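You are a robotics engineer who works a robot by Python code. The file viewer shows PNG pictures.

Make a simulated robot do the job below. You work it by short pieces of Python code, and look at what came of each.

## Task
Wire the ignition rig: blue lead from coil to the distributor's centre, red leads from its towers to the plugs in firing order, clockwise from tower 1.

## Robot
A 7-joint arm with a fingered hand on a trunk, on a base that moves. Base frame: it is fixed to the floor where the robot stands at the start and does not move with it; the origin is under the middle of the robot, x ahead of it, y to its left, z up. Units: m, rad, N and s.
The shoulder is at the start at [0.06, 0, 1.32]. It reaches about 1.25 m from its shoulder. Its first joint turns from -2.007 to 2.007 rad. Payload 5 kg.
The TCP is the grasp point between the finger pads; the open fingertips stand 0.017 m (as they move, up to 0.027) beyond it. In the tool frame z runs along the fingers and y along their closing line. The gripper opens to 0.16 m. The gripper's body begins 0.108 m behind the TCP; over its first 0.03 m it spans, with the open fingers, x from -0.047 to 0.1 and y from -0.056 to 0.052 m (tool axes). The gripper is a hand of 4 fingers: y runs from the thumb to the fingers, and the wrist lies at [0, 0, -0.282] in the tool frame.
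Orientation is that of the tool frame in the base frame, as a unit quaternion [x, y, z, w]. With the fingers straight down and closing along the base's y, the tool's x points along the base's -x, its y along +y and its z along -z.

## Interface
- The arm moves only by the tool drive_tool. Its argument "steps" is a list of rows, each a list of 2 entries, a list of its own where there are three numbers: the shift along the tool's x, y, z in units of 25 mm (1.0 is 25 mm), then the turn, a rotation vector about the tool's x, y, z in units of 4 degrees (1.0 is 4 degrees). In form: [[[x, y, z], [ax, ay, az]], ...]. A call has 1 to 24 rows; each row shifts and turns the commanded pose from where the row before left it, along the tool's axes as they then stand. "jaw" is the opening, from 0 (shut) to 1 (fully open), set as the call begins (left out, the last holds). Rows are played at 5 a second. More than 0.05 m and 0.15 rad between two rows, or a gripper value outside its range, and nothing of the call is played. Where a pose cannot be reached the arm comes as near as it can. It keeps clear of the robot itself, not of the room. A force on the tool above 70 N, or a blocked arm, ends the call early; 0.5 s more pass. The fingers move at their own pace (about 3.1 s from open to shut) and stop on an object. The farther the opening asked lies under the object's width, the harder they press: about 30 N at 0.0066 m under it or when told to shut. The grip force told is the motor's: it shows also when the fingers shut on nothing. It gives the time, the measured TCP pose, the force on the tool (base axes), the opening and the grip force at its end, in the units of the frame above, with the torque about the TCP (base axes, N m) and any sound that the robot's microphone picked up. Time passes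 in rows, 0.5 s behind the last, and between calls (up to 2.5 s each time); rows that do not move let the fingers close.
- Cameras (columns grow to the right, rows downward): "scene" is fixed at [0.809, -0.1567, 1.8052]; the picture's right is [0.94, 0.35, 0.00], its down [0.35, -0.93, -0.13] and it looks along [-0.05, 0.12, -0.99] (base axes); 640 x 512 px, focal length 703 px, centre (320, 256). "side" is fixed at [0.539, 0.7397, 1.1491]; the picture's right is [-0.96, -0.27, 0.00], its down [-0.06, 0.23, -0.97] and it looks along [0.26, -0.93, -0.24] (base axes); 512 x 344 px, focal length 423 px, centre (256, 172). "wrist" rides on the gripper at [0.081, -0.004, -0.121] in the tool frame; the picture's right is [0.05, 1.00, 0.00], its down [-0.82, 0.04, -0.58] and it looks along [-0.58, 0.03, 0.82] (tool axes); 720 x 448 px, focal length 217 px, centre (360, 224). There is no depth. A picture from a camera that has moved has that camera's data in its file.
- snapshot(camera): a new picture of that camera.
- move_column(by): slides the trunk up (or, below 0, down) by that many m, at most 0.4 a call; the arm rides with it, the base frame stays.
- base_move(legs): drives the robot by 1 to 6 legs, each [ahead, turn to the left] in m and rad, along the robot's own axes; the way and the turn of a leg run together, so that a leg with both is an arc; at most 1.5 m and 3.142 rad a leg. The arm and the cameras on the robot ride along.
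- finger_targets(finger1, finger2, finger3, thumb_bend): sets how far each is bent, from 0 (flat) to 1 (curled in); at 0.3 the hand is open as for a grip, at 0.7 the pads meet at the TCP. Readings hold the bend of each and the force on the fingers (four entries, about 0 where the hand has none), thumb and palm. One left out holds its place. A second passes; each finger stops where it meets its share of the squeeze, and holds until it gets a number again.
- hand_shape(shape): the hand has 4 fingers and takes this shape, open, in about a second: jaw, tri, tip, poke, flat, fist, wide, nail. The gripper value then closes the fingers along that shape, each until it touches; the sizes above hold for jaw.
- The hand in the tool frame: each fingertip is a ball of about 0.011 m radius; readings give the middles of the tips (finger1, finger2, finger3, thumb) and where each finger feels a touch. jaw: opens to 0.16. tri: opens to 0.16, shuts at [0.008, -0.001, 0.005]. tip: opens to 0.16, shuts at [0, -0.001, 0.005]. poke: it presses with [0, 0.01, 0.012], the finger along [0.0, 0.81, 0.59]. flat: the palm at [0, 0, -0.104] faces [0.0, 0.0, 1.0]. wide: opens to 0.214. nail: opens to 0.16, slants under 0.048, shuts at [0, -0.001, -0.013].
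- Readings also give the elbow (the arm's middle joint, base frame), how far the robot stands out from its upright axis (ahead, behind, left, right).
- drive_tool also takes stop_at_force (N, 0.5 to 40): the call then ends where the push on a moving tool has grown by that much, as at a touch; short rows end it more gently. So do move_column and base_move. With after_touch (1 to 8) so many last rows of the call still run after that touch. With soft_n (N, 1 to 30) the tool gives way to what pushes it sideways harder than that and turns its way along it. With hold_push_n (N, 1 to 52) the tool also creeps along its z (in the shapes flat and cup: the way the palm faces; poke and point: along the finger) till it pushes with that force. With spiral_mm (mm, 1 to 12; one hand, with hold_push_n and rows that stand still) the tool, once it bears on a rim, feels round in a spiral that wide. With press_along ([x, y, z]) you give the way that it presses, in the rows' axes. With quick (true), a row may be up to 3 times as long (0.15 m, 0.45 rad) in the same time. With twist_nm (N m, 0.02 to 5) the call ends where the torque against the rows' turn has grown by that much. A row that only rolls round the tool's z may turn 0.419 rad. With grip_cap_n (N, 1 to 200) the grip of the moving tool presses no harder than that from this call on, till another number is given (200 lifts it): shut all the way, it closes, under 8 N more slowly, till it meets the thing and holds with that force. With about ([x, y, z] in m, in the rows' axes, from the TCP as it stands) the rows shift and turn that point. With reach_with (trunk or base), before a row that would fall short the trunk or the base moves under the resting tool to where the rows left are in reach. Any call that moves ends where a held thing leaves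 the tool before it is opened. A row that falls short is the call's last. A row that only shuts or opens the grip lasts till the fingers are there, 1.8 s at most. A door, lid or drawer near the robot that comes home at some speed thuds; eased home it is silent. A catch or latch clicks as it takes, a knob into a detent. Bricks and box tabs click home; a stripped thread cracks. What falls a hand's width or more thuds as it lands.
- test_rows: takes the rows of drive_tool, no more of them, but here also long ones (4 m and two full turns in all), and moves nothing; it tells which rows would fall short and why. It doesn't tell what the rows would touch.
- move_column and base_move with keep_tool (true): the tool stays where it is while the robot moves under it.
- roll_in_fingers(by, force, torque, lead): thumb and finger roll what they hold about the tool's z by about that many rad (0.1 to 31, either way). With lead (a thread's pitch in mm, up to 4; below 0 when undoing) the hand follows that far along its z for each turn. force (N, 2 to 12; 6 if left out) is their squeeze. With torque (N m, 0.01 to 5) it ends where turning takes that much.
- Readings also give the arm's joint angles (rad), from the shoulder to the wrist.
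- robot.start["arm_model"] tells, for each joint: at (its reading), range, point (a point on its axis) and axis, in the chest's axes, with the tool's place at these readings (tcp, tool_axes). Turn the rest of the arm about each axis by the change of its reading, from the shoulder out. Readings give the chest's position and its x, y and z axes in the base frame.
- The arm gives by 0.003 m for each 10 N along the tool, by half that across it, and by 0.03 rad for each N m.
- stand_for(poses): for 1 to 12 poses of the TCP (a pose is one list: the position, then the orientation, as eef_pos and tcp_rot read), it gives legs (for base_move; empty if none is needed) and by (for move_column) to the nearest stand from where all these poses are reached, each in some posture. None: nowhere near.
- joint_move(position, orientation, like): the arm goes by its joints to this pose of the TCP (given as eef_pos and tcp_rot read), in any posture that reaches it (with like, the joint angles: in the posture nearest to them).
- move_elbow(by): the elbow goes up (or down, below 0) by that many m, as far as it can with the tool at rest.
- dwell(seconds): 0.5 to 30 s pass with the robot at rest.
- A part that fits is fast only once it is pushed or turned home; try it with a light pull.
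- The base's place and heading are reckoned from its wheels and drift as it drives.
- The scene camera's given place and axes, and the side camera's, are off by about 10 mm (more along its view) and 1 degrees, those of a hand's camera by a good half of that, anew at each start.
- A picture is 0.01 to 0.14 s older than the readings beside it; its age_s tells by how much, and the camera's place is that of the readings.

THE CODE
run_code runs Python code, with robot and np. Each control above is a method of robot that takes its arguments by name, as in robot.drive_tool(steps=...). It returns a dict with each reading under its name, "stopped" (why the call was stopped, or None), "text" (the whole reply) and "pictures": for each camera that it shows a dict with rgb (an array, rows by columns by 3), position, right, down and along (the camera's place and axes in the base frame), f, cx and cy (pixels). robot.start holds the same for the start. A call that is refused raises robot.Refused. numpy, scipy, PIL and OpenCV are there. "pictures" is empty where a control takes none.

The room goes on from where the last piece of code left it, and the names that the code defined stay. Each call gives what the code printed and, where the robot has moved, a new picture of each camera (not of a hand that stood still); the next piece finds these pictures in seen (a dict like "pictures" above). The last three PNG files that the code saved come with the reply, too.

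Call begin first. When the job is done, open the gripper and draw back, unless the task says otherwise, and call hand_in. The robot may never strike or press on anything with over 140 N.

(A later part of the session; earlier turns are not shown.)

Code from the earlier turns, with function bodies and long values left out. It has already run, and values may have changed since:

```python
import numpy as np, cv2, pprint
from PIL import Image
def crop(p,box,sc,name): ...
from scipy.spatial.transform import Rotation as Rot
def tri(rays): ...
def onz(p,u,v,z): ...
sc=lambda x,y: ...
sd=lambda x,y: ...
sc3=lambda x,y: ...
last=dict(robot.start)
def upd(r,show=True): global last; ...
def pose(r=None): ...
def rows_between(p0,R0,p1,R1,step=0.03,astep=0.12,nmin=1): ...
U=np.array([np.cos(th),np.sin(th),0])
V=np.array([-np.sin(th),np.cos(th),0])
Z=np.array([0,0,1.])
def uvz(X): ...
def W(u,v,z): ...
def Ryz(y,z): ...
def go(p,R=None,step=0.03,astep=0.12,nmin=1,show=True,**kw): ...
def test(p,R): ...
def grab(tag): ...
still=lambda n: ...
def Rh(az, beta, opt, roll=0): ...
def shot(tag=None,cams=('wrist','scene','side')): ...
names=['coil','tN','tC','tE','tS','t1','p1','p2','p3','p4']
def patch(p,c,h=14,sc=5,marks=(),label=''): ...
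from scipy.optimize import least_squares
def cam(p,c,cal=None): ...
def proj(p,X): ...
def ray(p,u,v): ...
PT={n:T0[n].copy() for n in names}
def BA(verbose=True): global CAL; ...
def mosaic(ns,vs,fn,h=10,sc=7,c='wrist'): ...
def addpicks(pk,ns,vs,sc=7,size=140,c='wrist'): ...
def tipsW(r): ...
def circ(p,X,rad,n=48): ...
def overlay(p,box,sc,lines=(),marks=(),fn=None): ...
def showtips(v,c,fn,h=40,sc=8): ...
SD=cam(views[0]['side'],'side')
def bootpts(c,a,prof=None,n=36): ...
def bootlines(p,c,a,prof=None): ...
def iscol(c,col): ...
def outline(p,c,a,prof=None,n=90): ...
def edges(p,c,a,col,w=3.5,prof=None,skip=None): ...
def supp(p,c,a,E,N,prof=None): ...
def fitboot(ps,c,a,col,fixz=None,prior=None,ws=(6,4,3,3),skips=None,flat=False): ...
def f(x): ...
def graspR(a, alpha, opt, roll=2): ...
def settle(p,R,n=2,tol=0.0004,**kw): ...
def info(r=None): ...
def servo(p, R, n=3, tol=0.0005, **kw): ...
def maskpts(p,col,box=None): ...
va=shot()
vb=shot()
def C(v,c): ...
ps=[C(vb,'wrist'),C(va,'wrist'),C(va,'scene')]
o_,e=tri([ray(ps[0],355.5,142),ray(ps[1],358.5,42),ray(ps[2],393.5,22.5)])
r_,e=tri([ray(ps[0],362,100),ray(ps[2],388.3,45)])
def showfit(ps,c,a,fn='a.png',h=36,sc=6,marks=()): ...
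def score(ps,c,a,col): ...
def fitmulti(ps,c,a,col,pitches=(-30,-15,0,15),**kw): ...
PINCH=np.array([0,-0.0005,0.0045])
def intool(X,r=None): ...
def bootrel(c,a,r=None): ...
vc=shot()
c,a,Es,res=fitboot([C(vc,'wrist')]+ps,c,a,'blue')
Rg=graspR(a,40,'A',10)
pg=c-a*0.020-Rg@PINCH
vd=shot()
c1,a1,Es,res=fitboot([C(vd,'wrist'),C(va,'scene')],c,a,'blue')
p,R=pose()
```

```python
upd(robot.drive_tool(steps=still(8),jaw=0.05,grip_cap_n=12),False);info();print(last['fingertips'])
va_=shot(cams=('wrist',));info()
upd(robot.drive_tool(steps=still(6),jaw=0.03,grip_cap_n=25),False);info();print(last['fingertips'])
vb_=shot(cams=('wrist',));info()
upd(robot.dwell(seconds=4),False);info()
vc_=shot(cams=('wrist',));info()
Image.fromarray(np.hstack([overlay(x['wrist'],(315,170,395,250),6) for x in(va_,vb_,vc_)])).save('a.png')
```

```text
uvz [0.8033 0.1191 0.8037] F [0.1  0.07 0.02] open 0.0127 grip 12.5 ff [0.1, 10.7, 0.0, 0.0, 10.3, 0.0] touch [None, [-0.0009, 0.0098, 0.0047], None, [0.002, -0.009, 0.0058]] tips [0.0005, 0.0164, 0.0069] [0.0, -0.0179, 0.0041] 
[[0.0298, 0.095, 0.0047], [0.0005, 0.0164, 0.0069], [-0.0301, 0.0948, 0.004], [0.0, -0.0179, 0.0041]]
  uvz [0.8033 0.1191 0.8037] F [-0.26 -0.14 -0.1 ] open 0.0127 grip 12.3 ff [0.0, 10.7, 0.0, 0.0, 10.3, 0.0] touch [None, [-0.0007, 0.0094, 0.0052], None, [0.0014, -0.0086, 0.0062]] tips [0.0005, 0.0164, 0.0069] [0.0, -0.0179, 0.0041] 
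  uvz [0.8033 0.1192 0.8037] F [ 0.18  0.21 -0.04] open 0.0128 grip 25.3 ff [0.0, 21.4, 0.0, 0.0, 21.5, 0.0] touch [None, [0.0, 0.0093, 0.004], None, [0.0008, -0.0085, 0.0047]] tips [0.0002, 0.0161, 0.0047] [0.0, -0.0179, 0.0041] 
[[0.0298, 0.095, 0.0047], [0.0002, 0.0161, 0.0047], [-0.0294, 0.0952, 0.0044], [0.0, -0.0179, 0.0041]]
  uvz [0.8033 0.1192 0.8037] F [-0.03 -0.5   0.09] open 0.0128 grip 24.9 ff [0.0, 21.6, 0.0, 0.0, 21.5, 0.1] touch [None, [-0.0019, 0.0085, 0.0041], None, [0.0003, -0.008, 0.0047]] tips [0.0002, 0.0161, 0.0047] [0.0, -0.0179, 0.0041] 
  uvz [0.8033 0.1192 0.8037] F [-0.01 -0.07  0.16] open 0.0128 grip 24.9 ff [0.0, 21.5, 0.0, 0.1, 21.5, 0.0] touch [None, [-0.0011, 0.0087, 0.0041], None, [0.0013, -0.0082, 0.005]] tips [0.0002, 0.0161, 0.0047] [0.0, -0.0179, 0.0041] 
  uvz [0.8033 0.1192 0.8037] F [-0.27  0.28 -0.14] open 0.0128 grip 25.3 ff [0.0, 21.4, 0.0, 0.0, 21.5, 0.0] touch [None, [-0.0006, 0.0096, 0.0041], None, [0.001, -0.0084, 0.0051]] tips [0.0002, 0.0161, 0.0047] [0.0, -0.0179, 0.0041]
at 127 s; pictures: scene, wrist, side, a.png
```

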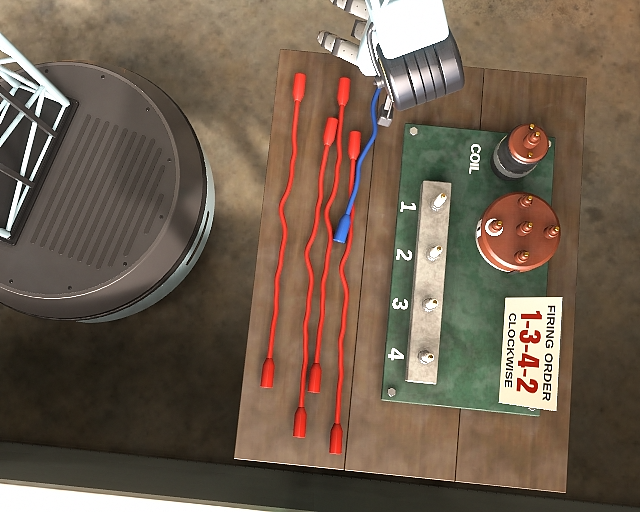

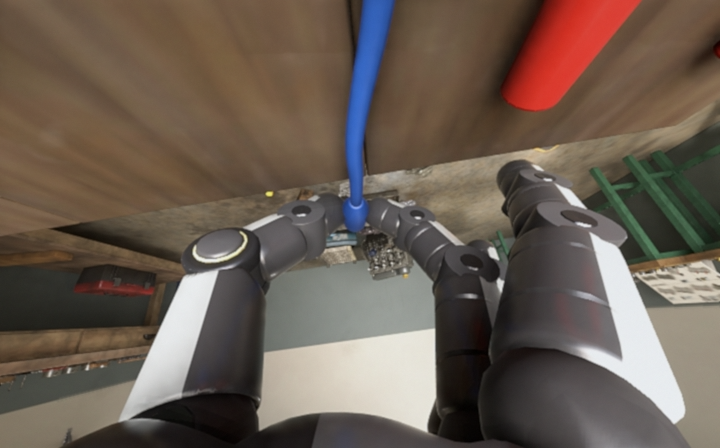

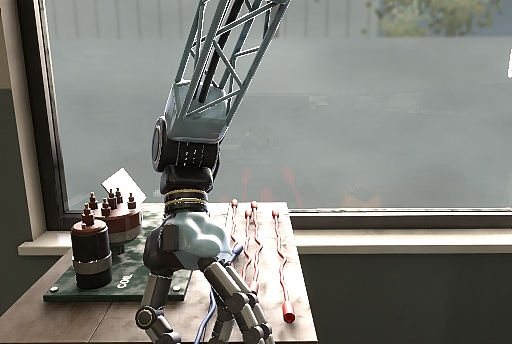

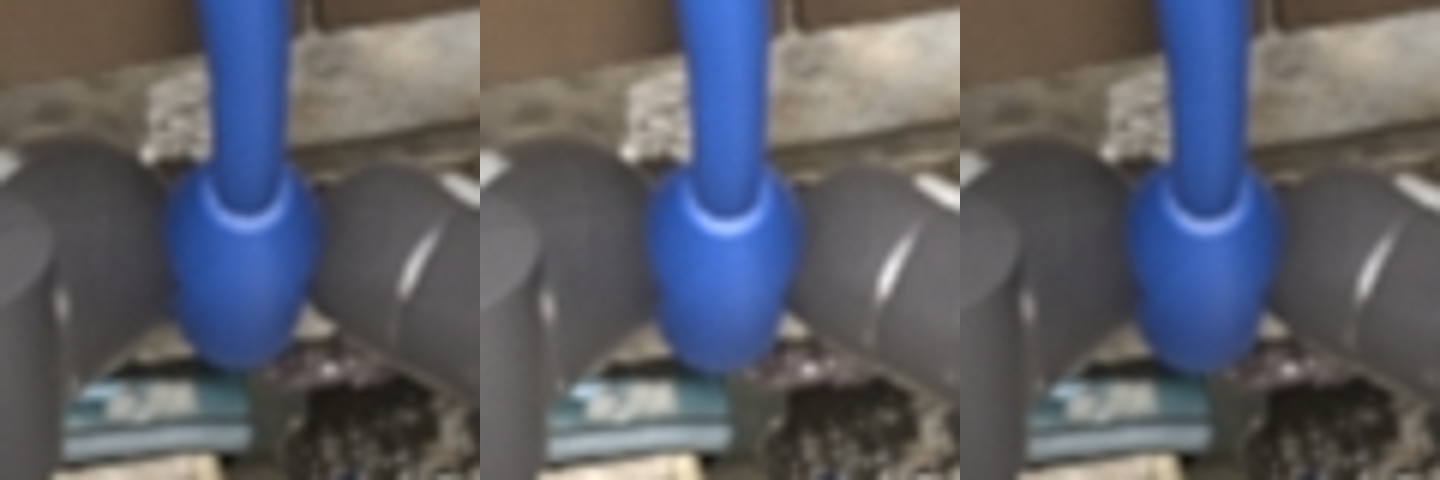

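```python
def Rboot(at,az,aw=None):
    # tool orientation that points the held boot along aw (default: down) with the hand leaning toward azimuth az
    aw=-Z if aw is None else np.array(aw)/np.linalg.norm(aw)
    h=np.cos(np.radians(az))*U+np.sin(np.radians(az))*V
    at=at/np.linalg.norm(at);e=np.array([0,0,1.]);e=e-at*(e@at);e/=np.linalg.norm(e)
    f=-h-aw*(-h@aw);f/=np.linalg.norm(f)
    return np.column_stack([aw,f,np.cross(aw,f)])@np.column_stack([at,e,np.cross(at,e)]).T
def gop(X,R,**kw):  # bring the pinch point to X
    kw.setdefault('show',False);kw.setdefault('step',0.015);kw.setdefault('astep',0.08)
    r=go(np.array(X)-R@PINCH,R,**kw);info();return r
ct,at=bootrel(c1,a1,vd['r'])
print(test(W(0.99,-0.06,0.99),Rboot(at,110)))
gop(W(0.805,0.11,0.85),Rg)
gop(W(0.82,0.07,0.90),Rh(270,0,'down'));print(last['joint angles'])
v=shot();overlay(v['wrist'],(315,170,395,250),6,fn='a.png');
```

```text
boot in tool [-0.0145 -0.0001  0.0162] [-0.7417 -0.0035  0.6707] s=18.6 mm off y 0.5, outward -1.1 mm alpha 42.1
every row is in reach
fingertips at the last pose, as now bent (base frame): [[0.908, 0.13, 1.01], [0.961, 0.192, 0.987], [0.885, 0.162, 0.965], [0.988, 0.212, 0.987]]
  uvz [0.8047 0.1076 0.853 ] F [ 0.15  0.17 -0.7 ] open 0.0128 grip 25.1 ff [0.0, 21.6, 0.1, 0.1, 21.5, 0.1] touch [None, [-0.0011, 0.0095, 0.0041], None, [0.0017, -0.0085, 0.0055]] tips [0.0002, 0.0161, 0.0047] [0.0, -0.0179, 0.0041] 
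  uvz [0.8222 0.071  0.9042] F [ 0.04 -0.22 -0.9 ] open 0.0133 grip 25.0 ff [0.0, 22.3, 0.0, 0.1, 22.3, 0.1] touch [None, [-0.0016, 0.0091, 0.0042], None, [0.0011, -0.008, 0.0056]] tips [0.0002, 0.0161, 0.0047] [0.0004, -0.0168, 0.0027] 
[-1.211, 1.319, -1.068, 1.829, 1.422, 1.037, 2.361]
at 131 s; pictures: scene, wrist, side, a.png
```

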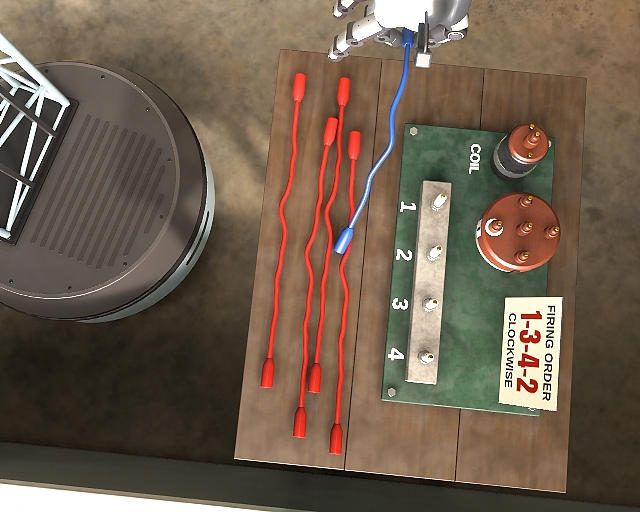

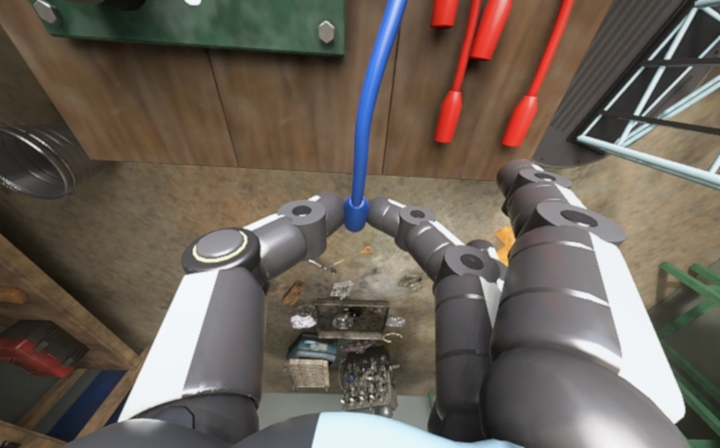

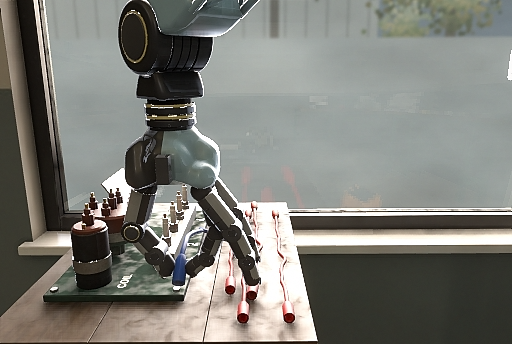

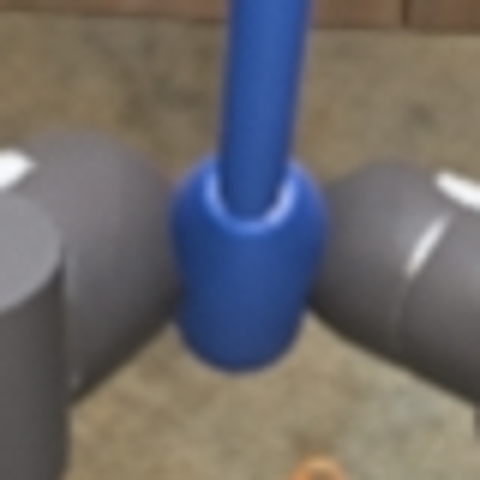

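```python
gop(W(0.86,0.02,0.97),Rboot(at,95));print(last['joint angles'],last['elbow'])
va=shot()
gop(W(0.93,-0.02,1.0),Rboot(at,105));print(last['joint angles'],last['elbow'])
v=shot();overlay(v['wrist'],(315,170,395,250),6,fn='a.png');
Image.fromarray(np.hstack([va['scene']['rgb'][:344],va['side']['rgb']])).save('b.png')
```

```text
uvz [0.8595 0.0235 0.9753] F [-0.32 -0.43  0.7 ] open 0.0134 grip 24.8 ff [0.1, 22.6, 0.0, 0.0, 22.7, 0.0] touch [None, [-0.0012, 0.0088, 0.0046], None, [0.0006, -0.0084, 0.0048]] tips [0.0002, 0.0161, 0.0047] [0.0004, -0.0168, 0.0027] 
[-1.466, 1.688, -1.396, 1.635, 0.894, 1.052, 2.878] [0.2947, 0.487, 1.2476]
  uvz [ 0.9258 -0.0166  1.0038] F [-0.09 -0.7  -0.3 ] open 0.0135 grip 25.3 ff [0.0, 22.8, 0.1, 0.1, 22.7, 0.0] touch [None, [-0.0002, 0.0084, 0.0029], None, [0.0003, -0.0067, 0.0054]] tips [0.0006, 0.0158, 0.0062] [0.0004, -0.0168, 0.0027] 
[-1.363, 1.632, -1.396, 1.602, 0.892, 0.899, 2.688] [0.3443, 0.4793, 1.2739]
at 141 s; pictures: scene, wrist, side, a.png, b.png
```

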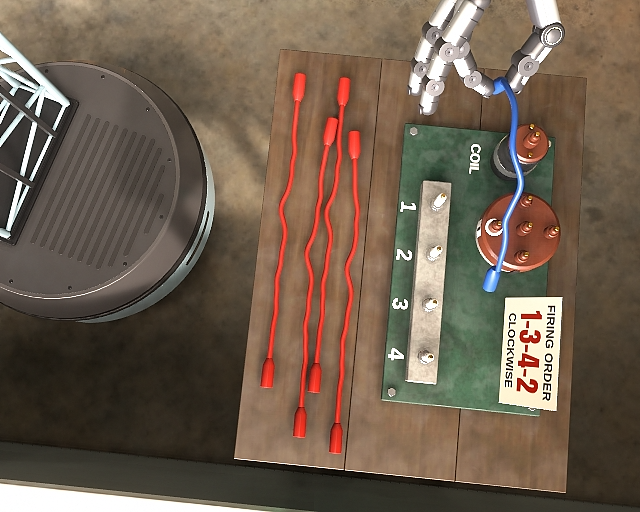

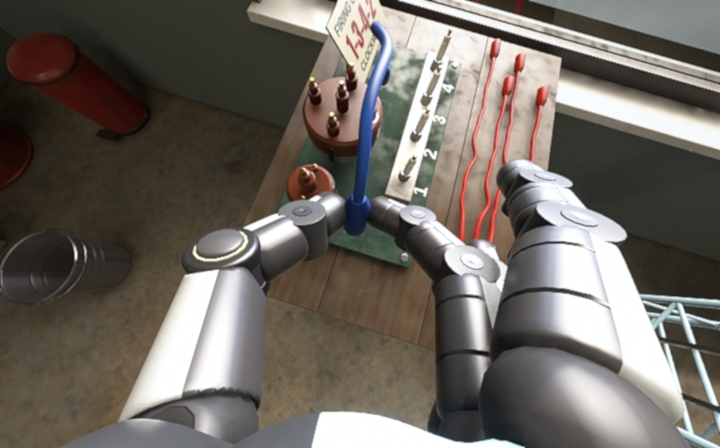

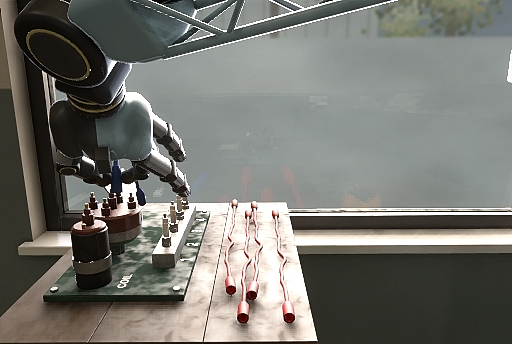

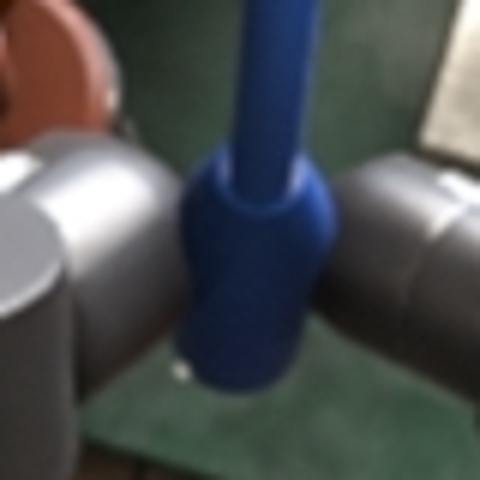

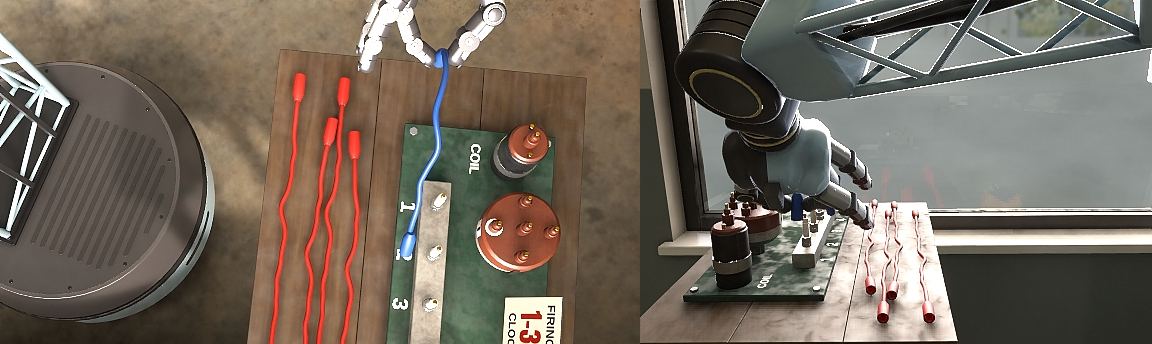

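```python
pH=np.array([0.6672,0.2864,1.0472]);RH=Ryz(U,-Z)
def bp(x,y,xt=0):
    o,d=ray(SD,120+x/3,y/3);o=RH.T@(o-pH);d=RH.T@d;return o+d*(xt-o[0])/d[0]
for n,l,xt in [('thumb',[(512,205),(561,360),(496,452),(463,498)],0.008),('f2',[(305,200),(268,366),(310,466),(362,505)],0.008),('spare',[(300,205),(177,330),(102,418),(62,465)],0.038)]:
    print(n,[bp(*q,xt).round(4) for q in l])
```

```text
thumb [array([ 0.008 , -0.0374, -0.1061]), array([ 0.008 , -0.0562, -0.0505]), array([ 0.008 , -0.0326, -0.016 ]), array([ 0.008 , -0.0203,  0.0017])]
f2 [array([ 0.008 ,  0.0369, -0.1083]), array([ 0.008 ,  0.0521, -0.0488]), array([ 0.008 ,  0.0375, -0.011 ]), array([0.008 , 0.0181, 0.0042])]
spare [array([ 0.038 ,  0.036 , -0.1066]), array([ 0.038 ,  0.0795, -0.0651]), array([ 0.038 ,  0.1073, -0.0346]), array([ 0.038 ,  0.1226, -0.0179])]
at 141 s; pictures: none, as the robot has not moved
```

```python
def handspheres(tips,full=True,infl=1.0):
    S=[]
    def chain(P,rs):
        for i in range(len(P)-1):
            n=int(np.linalg.norm(P[i+1]-P[i])/0.005)+1
            for t in np.linspace(0,1,n+1): S.append(np.r_[P[i]*(1-t)+P[i+1]*t,rs[i]*(1-t)+rs[i+1]*t])
    for k in range(3):
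        t=np.array(tips[k]);x=[0.03,0,-0.03][k];y=t[1];Y=[0.0,0.019,0.09,0.1245]
        pip=np.array([x,np.interp(y,Y,[0.048,0.052,0.069,0.0795]),np.interp(y,Y,[-0.046,-0.047,-0.055,-0.063])])
        dip=np.array([x,np.interp(y,Y,[0.022,0.0375,0.086,0.108]),np.interp(y,Y,[-0.012,-0.0095,-0.017,-0.033])])
        chain([np.array([x,0.036,-0.105]),pip,dip,t],[0.013*infl,0.0125*infl,0.0115*infl,0.010])
    t=np.array(tips[3]);y=-t[1];Y=[0.01,0.02,0.092]
    pip=np.array([0,-np.interp(y,Y,[0.053,0.056,0.074]),np.interp(y,Y,[-0.048,-0.049,-0.057])])
    dip=np.array([0,-np.interp(y,Y,[0.025,0.0326,0.084]),np.interp(y,Y,[-0.0145,-0.0145,-0.018])])
    chain([np.array([0,-0.037,-0.104]),pip,dip,t],[0.015*infl,0.0155*infl,0.0135*infl,0.012])
    if full:
        for x in np.linspace(-0.028,0.028,4):
            for y in np.linspace(-0.036,0.032,5):
                for z in(-0.126,-0.148):S.append([x,y,z,0.021])
        for z in(-0.122,-0.138):S.append([0.089,-0.002,z,0.019]);S.append([-0.048,0,z-0.008,0.017])
        S.append([0.06,0,-0.15,0.012])
        for z in np.linspace(-0.18,-0.24,4):S.append([0,0,z,0.038])
        S.append([0,0,-0.282,0.065])
    return np.array(S)
def mkskip(p,r,mid):
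    p0,R0=pose(r);S=handspheres(r['fingertips']);Xs=S[:,:3]@R0.T+p0-p['position'];D=np.linalg.norm(mid-p['position'])
    def skip(E):
        d=np.array([ray(p,*e)[1] for e in E]);t=d@Xs.T;q=np.sqrt(np.maximum((Xs**2).sum(1)[None]-t**2,0));rr=S[:,3][None]+0.001+D/p['f']*0.8
        front=t-np.sqrt(np.maximum(rr**2-q**2,0))
        return ((q<rr)&(front<D+0.004)).any(1)
    return skip
def inhand(v,ct,at,col,cams=('wrist','scene','side'),fn='a.png',marks=(),sig=0.0015):
    p0,R0=pose(v['r']);c=p0+R0@ct;a=R0@at;ps=[C(v,k) for k in cams];mid=c-a*0.019;pin=p0+R0@PINCH
    def prior(cc,aa):
        d=pin-cc;return np.r_[(d-aa*(d@aa))/sig*3,(-d@aa-0.0195)/0.002]
    sk=[mkskip(p,v['r'],mid) for p in ps]
    c,a,Es,res=fitboot(ps,c,a,col,skips=sk,prior=prior,ws=(5,4,3,2.5,2.5))
    print('  n',[len(E[0]) for E in Es],res,'world',uvz(c),uvz(a))
    out=[]
    for p,E,k in zip(ps,Es,cams):
        h,sc=(40,6) if k=='wrist' else (24,10)
        x=np.round(proj(p,c-a*0.015));im=overlay(p,(x[0]-h,x[1]-h,x[0]+h,x[1]+h),sc,bootlines(p,c,a),[proj(p,m) for m in marks])
        for e in E[0]: cv2.circle(im,tuple(np.round((e-x+h)*sc).astype(int).tolist()),1,(255,0,255),-1)
        out.append(im)
    Image.fromarray(np.hstack(out)).save(fn)
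    return bootrel(c,a,v['r'])
def rotat(ct,at,deg):
    R=Rot.from_rotvec([0,np.radians(deg),0]);return PINCH+R.apply(ct-PINCH),R.apply(at)
ct2,at2=inhand(v,*rotat(ct,at,-7),'blue')
ct3,at3=inhand(va,*rotat(ct,at,-7),'blue',fn='b.png')
```

```text
n [0, 33, 4] [None, 0.08, 0.05] world [ 0.926  -0.0189  0.9769] [-0.0272  0.2229 -0.9745]
  boot in tool [-0.0184 -0.      0.0198] [-0.8705 -0.0397  0.4905] s=23.5 mm off y 1.4, outward 4.3 mm alpha 29.4
  n [0, 32, 36] [None, 0.13, 0.4] world [0.8592 0.0202 0.9498] [-0.0084  0.1373 -0.9905]
  boot in tool [-0.0165  0.0006  0.0195] [-0.8259 -0.0018  0.5638] s=22.0 mm off y 1.2, outward 3.1 mm alpha 34.3
at 141 s; pictures: a.png, b.png
```

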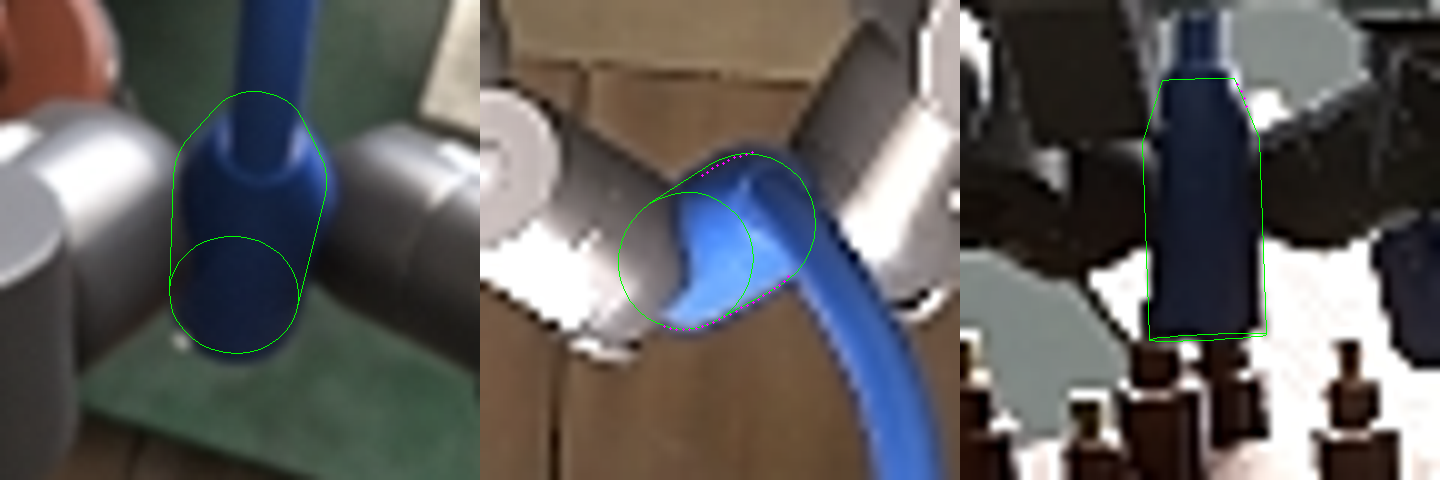

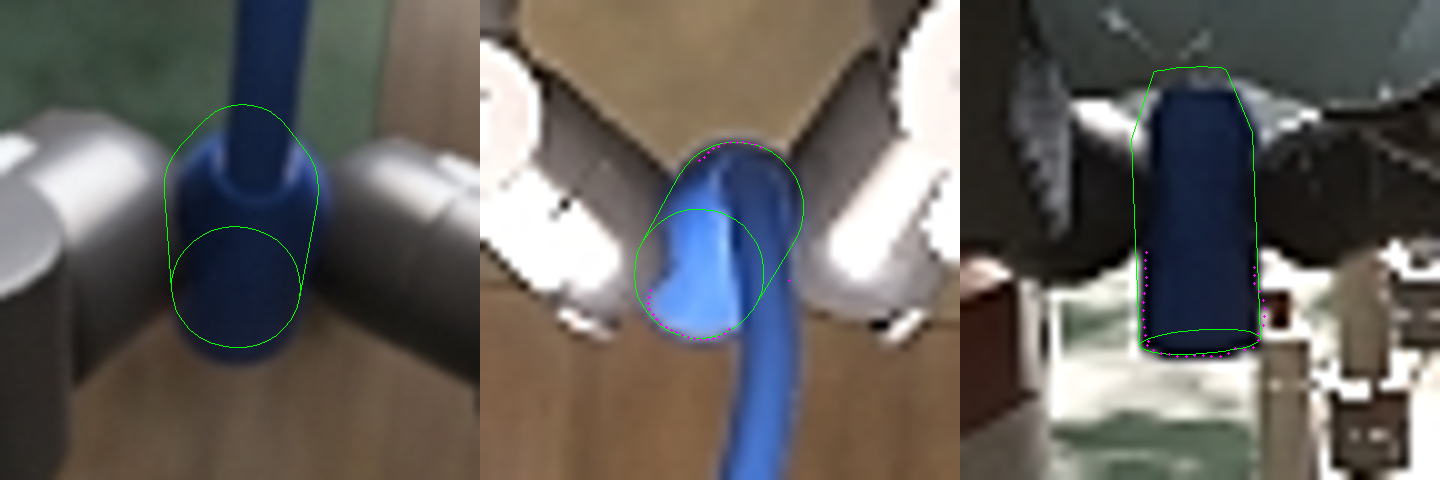

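```python
def iscol(c,col):
    c=np.asarray(c,float);R_,G_,B_=c[...,0],c[...,1],c[...,2]
    if col=='blue': return (B_>1.4*R_)&(B_>1.2*G_)&(B_-R_>14)
    return (R_>2.0*G_)&(R_>2.0*B_)&(R_>35)&(G_-B_<0.13*R_)
def mkskip(p,r,mid):
    p0,R0=pose(r);S=handspheres(r['fingertips']);Xs=S[:,:3]@R0.T+p0-p['position'];k=np.linalg.norm(Xs,axis=1)>0.05;S=S[k];Xs=Xs[k];D=np.linalg.norm(mid-p['position'])
    def skip(E):
        d=np.array([ray(p,*e)[1] for e in E]);t=d@Xs.T;q=np.sqrt(np.maximum((Xs**2).sum(1)[None]-t**2,0));rr=S[:,3][None]+0.0005+D/p['f']*0.8
        front=t-np.sqrt(np.maximum(rr**2-q**2,0))
        return ((q<rr)&(front<D-0.002)&(t>0)).any(1)
    return skip
def inhand(v,ct,at,col,cams=('wrist','scene','side'),fn='a.png',marks=(),sig=0.0012,s0=0.0195,quiet=False):
    p0,R0=pose(v['r']);c=p0+R0@ct;a=R0@at;ps0=[C(v,k) for k in cams];mid=c-a*0.019;pin=p0+R0@PINCH
    sk=[mkskip(p,v['r'],mid) for p in ps0]
    e1=np.cross(a,[0.3,0.5,0.8]);e1/=np.linalg.norm(e1);e2=np.cross(a,e1);x=np.zeros(8)
    def un(x):
        b=a+x[3]*e1+x[4]*e2;b=b/np.linalg.norm(b)
        return mid+x[:3]+b*0.019,b,[p if k=='wrist' else dict(p,position=p['position']-x[5:8]) for p,k in zip(ps0,cams)]
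    for w in(5,4,3,3,2.5,2.5):
        cc,aa,ps=un(x);Es=[edges(p,cc,aa,col,w if k=='wrist' else max(2,w*0.7),skip=s_) for p,s_,k in zip(ps,sk,cams)]
        def f(x):
            cc,aa,ps=un(x);d=pin-cc
            r=[supp(p,cc,aa,*E)/(0.6 if k=='wrist' else 0.8) for p,E,k in zip(ps,Es,cams) if len(E[0])]
            return np.concatenate(r+[(d-aa*(d@aa))/sig,[(-d@aa-s0)/0.0015],x[3:5]/0.3,x[5:8]/0.002])
        x=least_squares(f,x,loss='soft_l1',x_scale=[.001]*3+[.05]*2+[.001]*3).x
    c,a,ps=un(x)
    print('  n',[len(E[0]) for E in Es],[round(float(np.median(np.abs(supp(p,c,a,*E)))),2) if len(E[0]) else None for p,E in zip(ps,Es)],'world',uvz(c),uvz(a),'fixed-cam shift',uvz(x[5:8]))
    out=[]
    for p,E,k in zip(ps,Es,cams):
        h,sc=(40,6) if k=='wrist' else (24,10)
        y=np.round(proj(p,c-a*0.015));im=overlay(p,(y[0]-h,y[1]-h,y[0]+h,y[1]+h),sc,bootlines(p,c,a),[proj(C(v,k),m) for m in marks])
        for e in E[0]: cv2.circle(im,tuple(np.round((e-y+h)*sc).astype(int).tolist()),1,(255,0,255),-1)
        out.append(im)
    if fn:Image.fromarray(np.hstack(out)).save(fn)
    return bootrel(c,a,v['r'])
ct2,at2=inhand(v,*rotat(ct,at,-7),'blue')
ct3,at3=inhand(va,*rotat(ct,at,-7),'blue',fn='b.png')
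_=inhand(vc_,ct,at,'blue',cams=('wrist',),fn='c.png')
```

```text
n [46, 36, 17] [0.32, 0.1, 0.38] world [ 0.9253 -0.0179  0.9791] [-0.0235  0.2256 -0.9739] fixed-cam shift [ 0.0007 -0.001  -0.0022]
  boot in tool [-0.0175  0.0005  0.0174] [-0.8712 -0.0439  0.4889] s=21.5 mm off y 1.9, outward 2.7 mm alpha 29.3
  n [45, 35, 42] [0.16, 0.34, 0.32] world [0.8584 0.0228 0.9526] [ 0.0083  0.1654 -0.9862] fixed-cam shift [ 0.0005 -0.0022 -0.0028]
  boot in tool [-0.0162  0.0011  0.0156] [-0.8405 -0.0211  0.5414] s=19.6 mm off y 2.0, outward 0.6 mm alpha 32.8
  n [47] [0.17] world [0.8053 0.1473 0.7959] [ 0.1043  0.9896 -0.0988] fixed-cam shift [0. 0. 0.]
  boot in tool [-0.0201  0.0004  0.0212] [-0.8028  0.0106  0.5961] s=26.1 mm off y 0.6, outward 1.5 mm alpha 36.6
at 141 s; pictures: a.png, b.png, c.png
```

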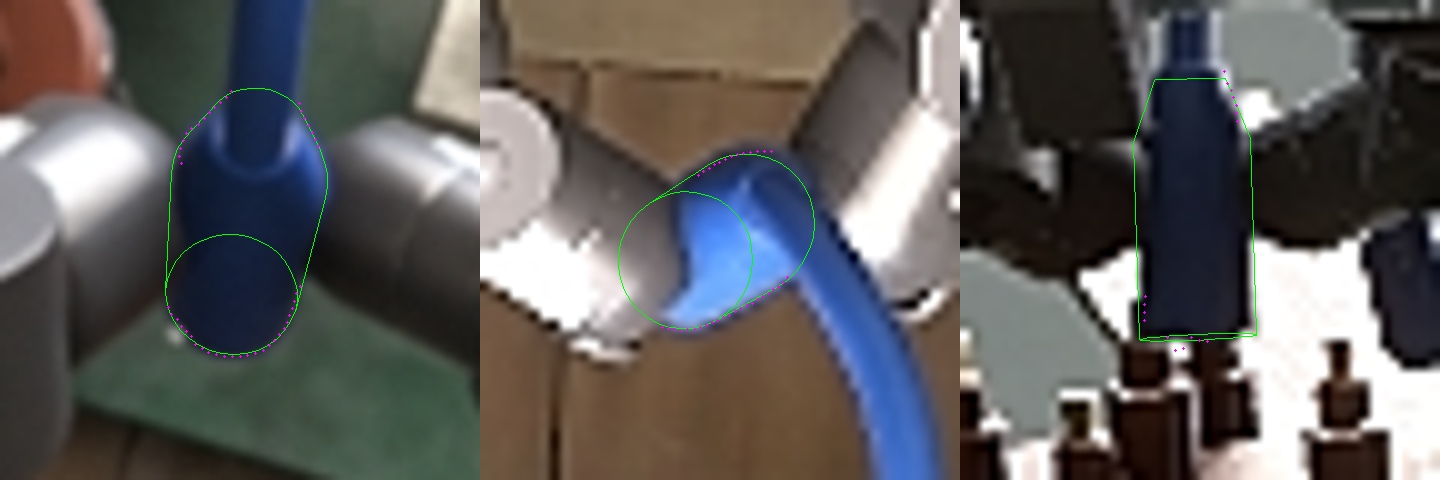

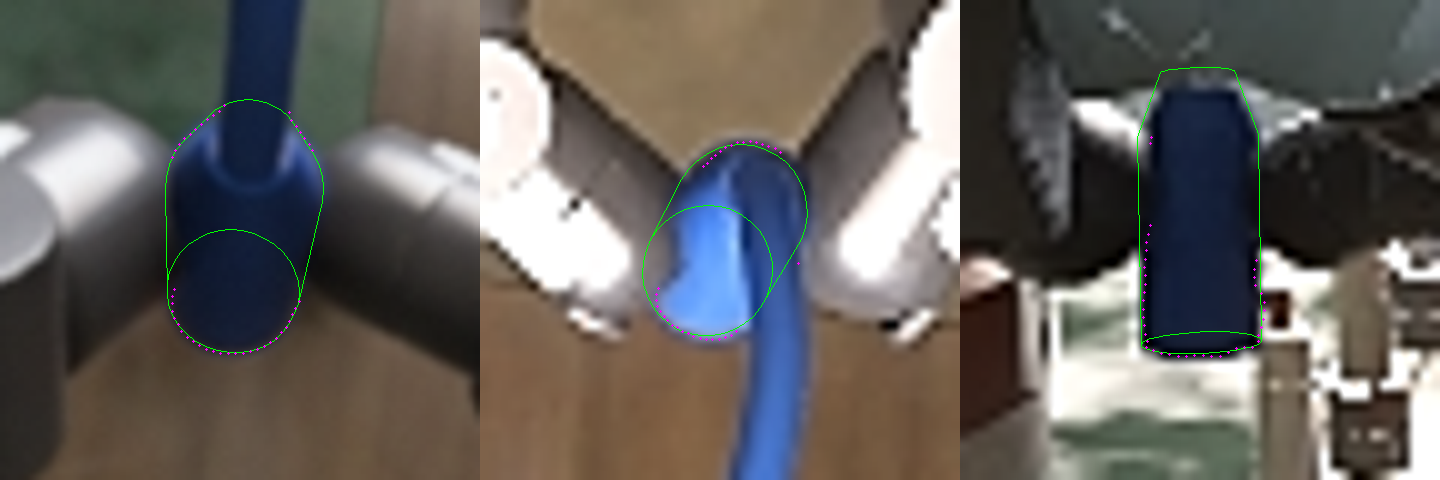

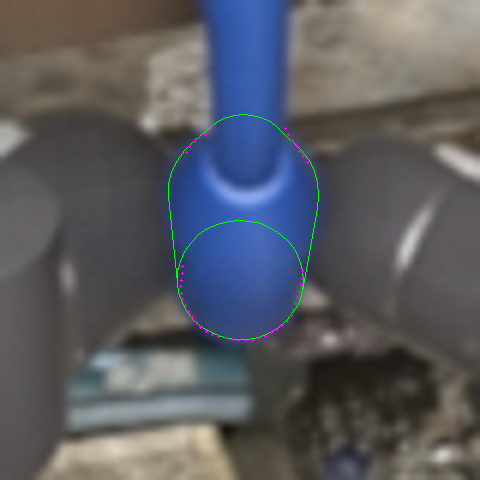

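```python
def rob(r): return np.sign(r)*np.sqrt(2*np.log1p(r*r/2))
def inhand(v,ct,at,col,cams=('wrist','scene','side'),fn='a.png',marks=(),sig=0.0012,s0=0.0195,ss=0.0007):
    p0,R0=pose(v['r']);c=p0+R0@ct;a=R0@at;ps0=[C(v,k) for k in cams];mid=c-a*0.019;pin=p0+R0@PINCH
    sk=[mkskip(p,v['r'],mid) for p in ps0]
    e1=np.cross(a,[0.3,0.5,0.8]);e1/=np.linalg.norm(e1);e2=np.cross(a,e1);x=np.zeros(8)
    def un(x):
        b=a+x[3]*e1+x[4]*e2;b=b/np.linalg.norm(b)
        return mid+x[:3]+b*0.019,b,[p if k=='wrist' else dict(p,position=p['position']-x[5:8]) for p,k in zip(ps0,cams)]
    def ed(p,cc,aa,w,s_):
        E,N=edges(p,cc,aa,col,w,skip=s_)
        if len(E)==0:return E,N
        L=proj(p,cc-aa*np.linspace(0.038,0.05,6)[:,None]);rad=0.0045*p['f']/((cc-p['position'])@p['along'])+1
        k=np.linalg.norm(E[:,None]-L[None],axis=2).min(1)>rad
        return E[k],N[k]
    for w in(5,4,3,3,2.5,2.5):
        cc,aa,ps=un(x);Es=[ed(p,cc,aa,w if k=='wrist' else max(2,w*0.7),s_) for p,s_,k in zip(ps,sk,cams)]
        def f(x):
            cc,aa,ps=un(x);d=pin-cc
            r=[rob(supp(p,cc,aa,*E)/(0.5 if k=='wrist' else 0.6))*0.5 for p,E,k in zip(ps,Es,cams) if len(E[0])]
            return np.concatenate(r+[(d-aa*(d@aa))/sig,[(-d@aa-s0)/ss],x[3:5]/0.3,x[5:8]/0.002])
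        x=least_squares(f,x,x_scale=[.001]*3+[.05]*2+[.001]*3).x
    c,a,ps=un(x)
    print('  n',[len(E[0]) for E in Es],[round(float(np.median(np.abs(supp(p,c,a,*E)))),2) if len(E[0]) else None for p,E in zip(ps,Es)],'world',uvz(c),uvz(a),'fixed-cam shift',uvz(x[5:8]))
    out=[]
    for p,E,k in zip(ps,Es,cams):
        h,sc=(40,6) if k=='wrist' else (24,10)
        y=np.round(proj(p,c-a*0.015));im=overlay(p,(y[0]-h,y[1]-h,y[0]+h,y[1]+h),sc,bootlines(p,c,a)+[proj(p,bootpts(c,a)[-1])],[proj(C(v,k),m) for m in marks])
        for e in E[0]: cv2.circle(im,tuple(np.round((e-y+h)*sc).astype(int).tolist()),1,(255,0,255),-1)
        out.append(im)
    if fn:Image.fromarray(np.hstack(out)).save(fn)
    return bootrel(c,a,v['r'])
_=inhand(vc_,ct,at,'blue',cams=('wrist',),fn='c.png')
for cams in(('wrist',),('wrist','scene','side')):
    ct3,at3=inhand(va,*rotat(ct,at,-7),'blue',fn='b.png',cams=cams)
    ct2,at2=inhand(v,*rotat(ct,at,-7),'blue',cams=cams)
print(va['r']['clock'],v['r']['clock'])
```

```text
n [43] [0.27] world [0.805  0.1412 0.7981] [ 0.0933  0.9828 -0.1596] fixed-cam shift [0. 0. 0.]
  boot in tool [-0.016   0.0003  0.0162] [-0.7643  0.0103  0.6448] s=19.8 mm off y 0.6, outward -1.4 mm alpha 40.1
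  n [40] [0.11] world [0.8585 0.0229 0.9528] [ 0.011   0.1674 -0.9858] fixed-cam shift [0. 0. 0.]
  boot in tool [-0.0161  0.001   0.0155] [-0.8414 -0.024   0.5398] s=19.4 mm off y 2.0, outward 0.6 mm alpha 32.7
  n [33] [0.31] world [ 0.9253 -0.0178  0.9813] [-0.0572  0.0862 -0.9946] fixed-cam shift [0. 0. 0.]
  boot in tool [-0.016   0.0004  0.0159] [-0.8023  0.0244  0.5965] s=19.6 mm off y 0.5, outward -0.4 mm alpha 36.6
  n [41, 26, 42] [0.14, 0.28, 0.31] world [0.8585 0.0228 0.9524] [ 0.0061  0.171  -0.9852] fixed-cam shift [ 0.0004 -0.0023 -0.0026]
  boot in tool [-0.0163  0.0011  0.0158] [-0.8437 -0.0194  0.5364] s=19.8 mm off y 2.0, outward 0.8 mm alpha 32.4
  n [33, 33, 18] [0.29, 0.31, 0.23] world [ 0.9252 -0.0176  0.9808] [-0.0423  0.1795 -0.9829] fixed-cam shift [ 0.0004 -0.0022 -0.0032]
  boot in tool [-0.0165  0.0004  0.0161] [-0.8513 -0.014   0.5245] s=20.1 mm off y 1.2, outward 1.2 mm alpha 31.6
134.5 139.1
at 141 s; pictures: c.png, b.png, a.png
```

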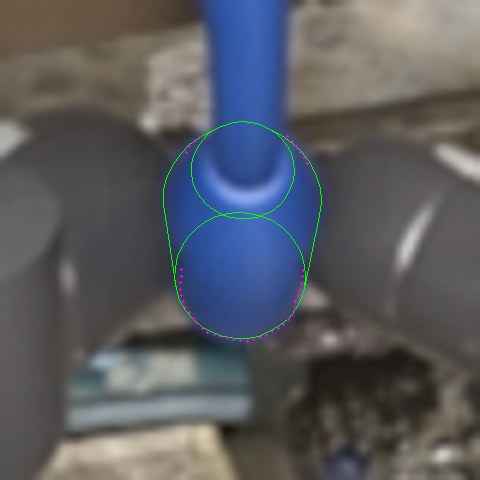

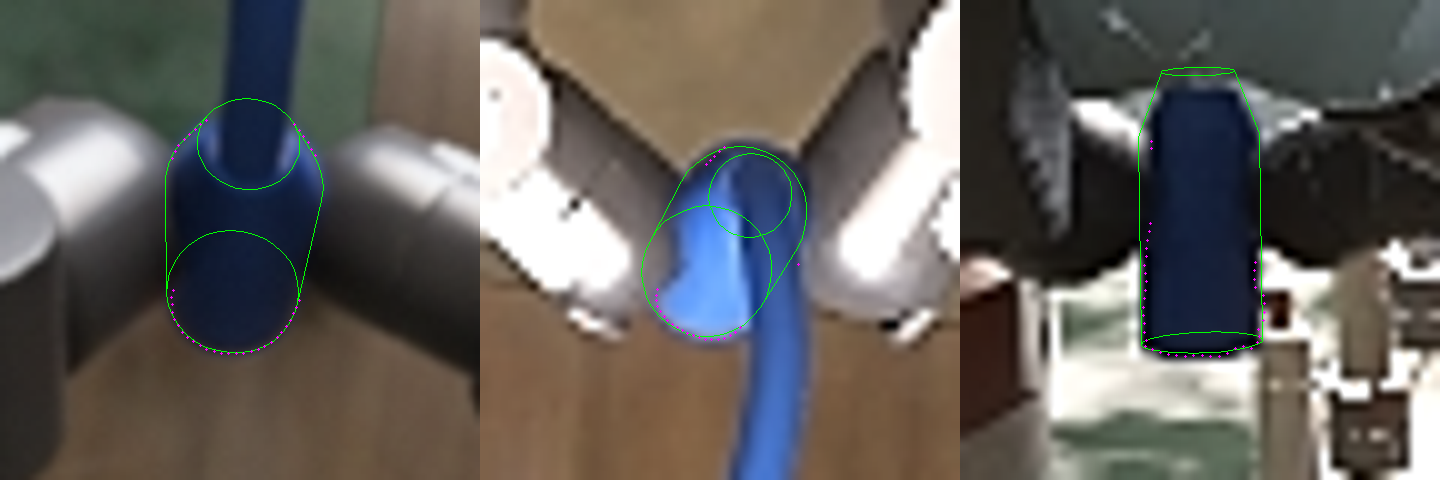

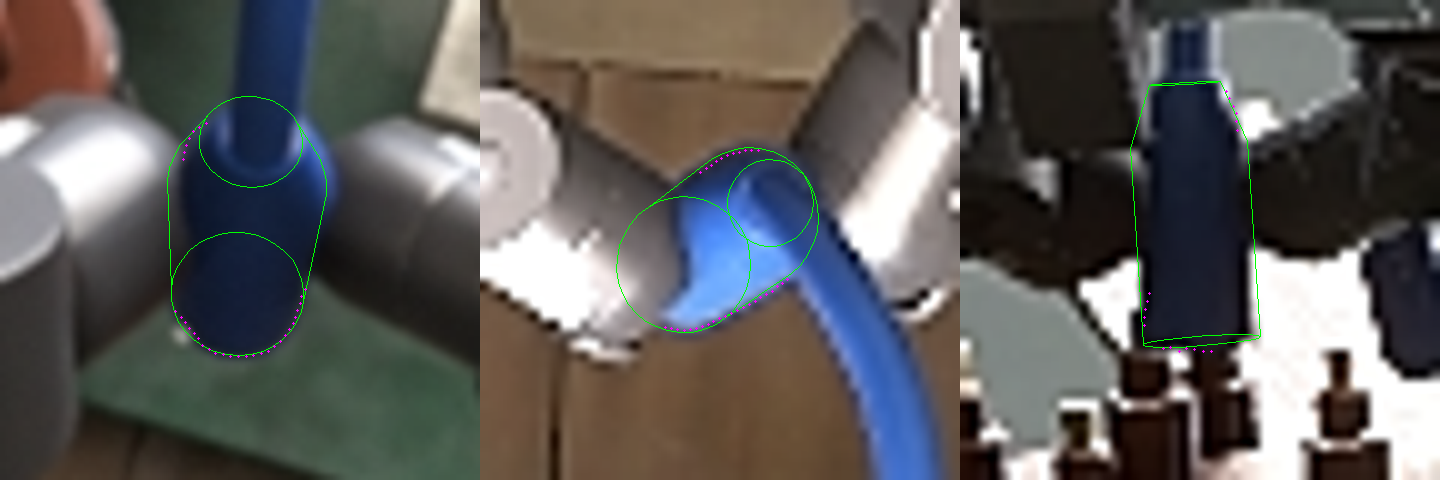

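```python
def postlines(p,ns=None):
    L=[];t=np.linspace(0,2*np.pi,30)[:,None];ring=lambda X,r:proj(p,X+r*(U*np.cos(t)+V*np.sin(t)))
    for n in ns or names:
        X=PT[n]
        if (X-p['position'])@p['along']<0.03:continue
        L.append(circ(p,X,0.003))
        if n[0]=='t':L.append(ring(X-Z*0.0175,0.007))
        if n=='coil':L.append(ring(X-Z*0.0175,0.0085))
    return L
def Pboot(ct,at,X,R): return np.array(X)-R@ct   # TCP that puts the boot's mouth at X
def look(v,ct,at,n,fn='b.png'):
    p0,R0=pose(v['r']);c=p0+R0@ct;a=R0@at;out=[]
    for k,h,sc in(('wrist',75,4),('scene',37.5,8),('side',37.5,8)):
        p=C(v,k);y=np.round(proj(p,PT[n]))+(0.5 if h%1 else 0)
        out.append(overlay(p,(y[0]-h,y[1]-h,y[0]+h,y[1]+h),sc,bootlines(p,c,a)+postlines(p)))
    Image.fromarray(np.hstack(out)).save(fn);print('  mouth - bead (uvz, mm)',(uvz(c-PT[n])*1e3).round(1),'axis',uvz(a))
ct,at=rotat(ct2,at2,-1.5)
R1=Rboot(at,95);p1=Pboot(ct,at,PT['coil']+Z*0.010,R1)
go(p1+Z*0.02,R1,step=0.025,astep=0.1,show=False,jaw=0.0,grip_cap_n=200);info()
go(p1,R1,step=0.01,show=False);info()
v=shot();print(last['joint angles'],last['clock'])
ct,at=inhand(v,ct,at,'blue');look(v,ct,at,'coil')
```

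```text
uvz [ 0.9771 -0.045   0.9976] F [ 0.62 -0.38 -0.4 ] open 0.013 grip 29.5 ff [0.0, 26.7, 0.1, 0.0, 26.6, 0.0] touch [None, [0.0003, 0.0084, 0.0048], None, [0.0, -0.0072, 0.0039]] tips [-0.0003, 0.0161, 0.0047] [0.0004, -0.0168, 0.0027] 
  uvz [ 0.9769 -0.0447  0.9978] F [ 0.39  0.31 -0.3 ] open 0.013 grip 29.7 ff [0.0, 26.8, 0.0, 0.0, 26.8, 0.0] touch [None, [0.0003, 0.0094, 0.0052], None, [0.0002, -0.0069, 0.004]] tips [-0.0003, 0.0161, 0.0047] [0.0004, -0.0168, 0.0027] 
[-1.227, 1.747, -1.457, 1.335, 0.726, 1.047, 2.96] 146.8
  n [40, 38, 35] [0.15, 0.11, 0.22] world [ 0.9774 -0.0464  0.9759] [ 0.0246  0.1819 -0.983 ] fixed-cam shift [-0.0002 -0.0019 -0.0022]
  boot in tool [-0.0174 -0.0004  0.0134] [-0.9205 -0.0598  0.3862] s=19.4 mm off y 1.2, outward 1.4 mm alpha 22.7
  mouth - bead (uvz, mm) [-13.2  13.6  31.1] axis [ 0.0246  0.1819 -0.983 ]
at 149 s; pictures: scene, wrist, side, a.png, b.png
```

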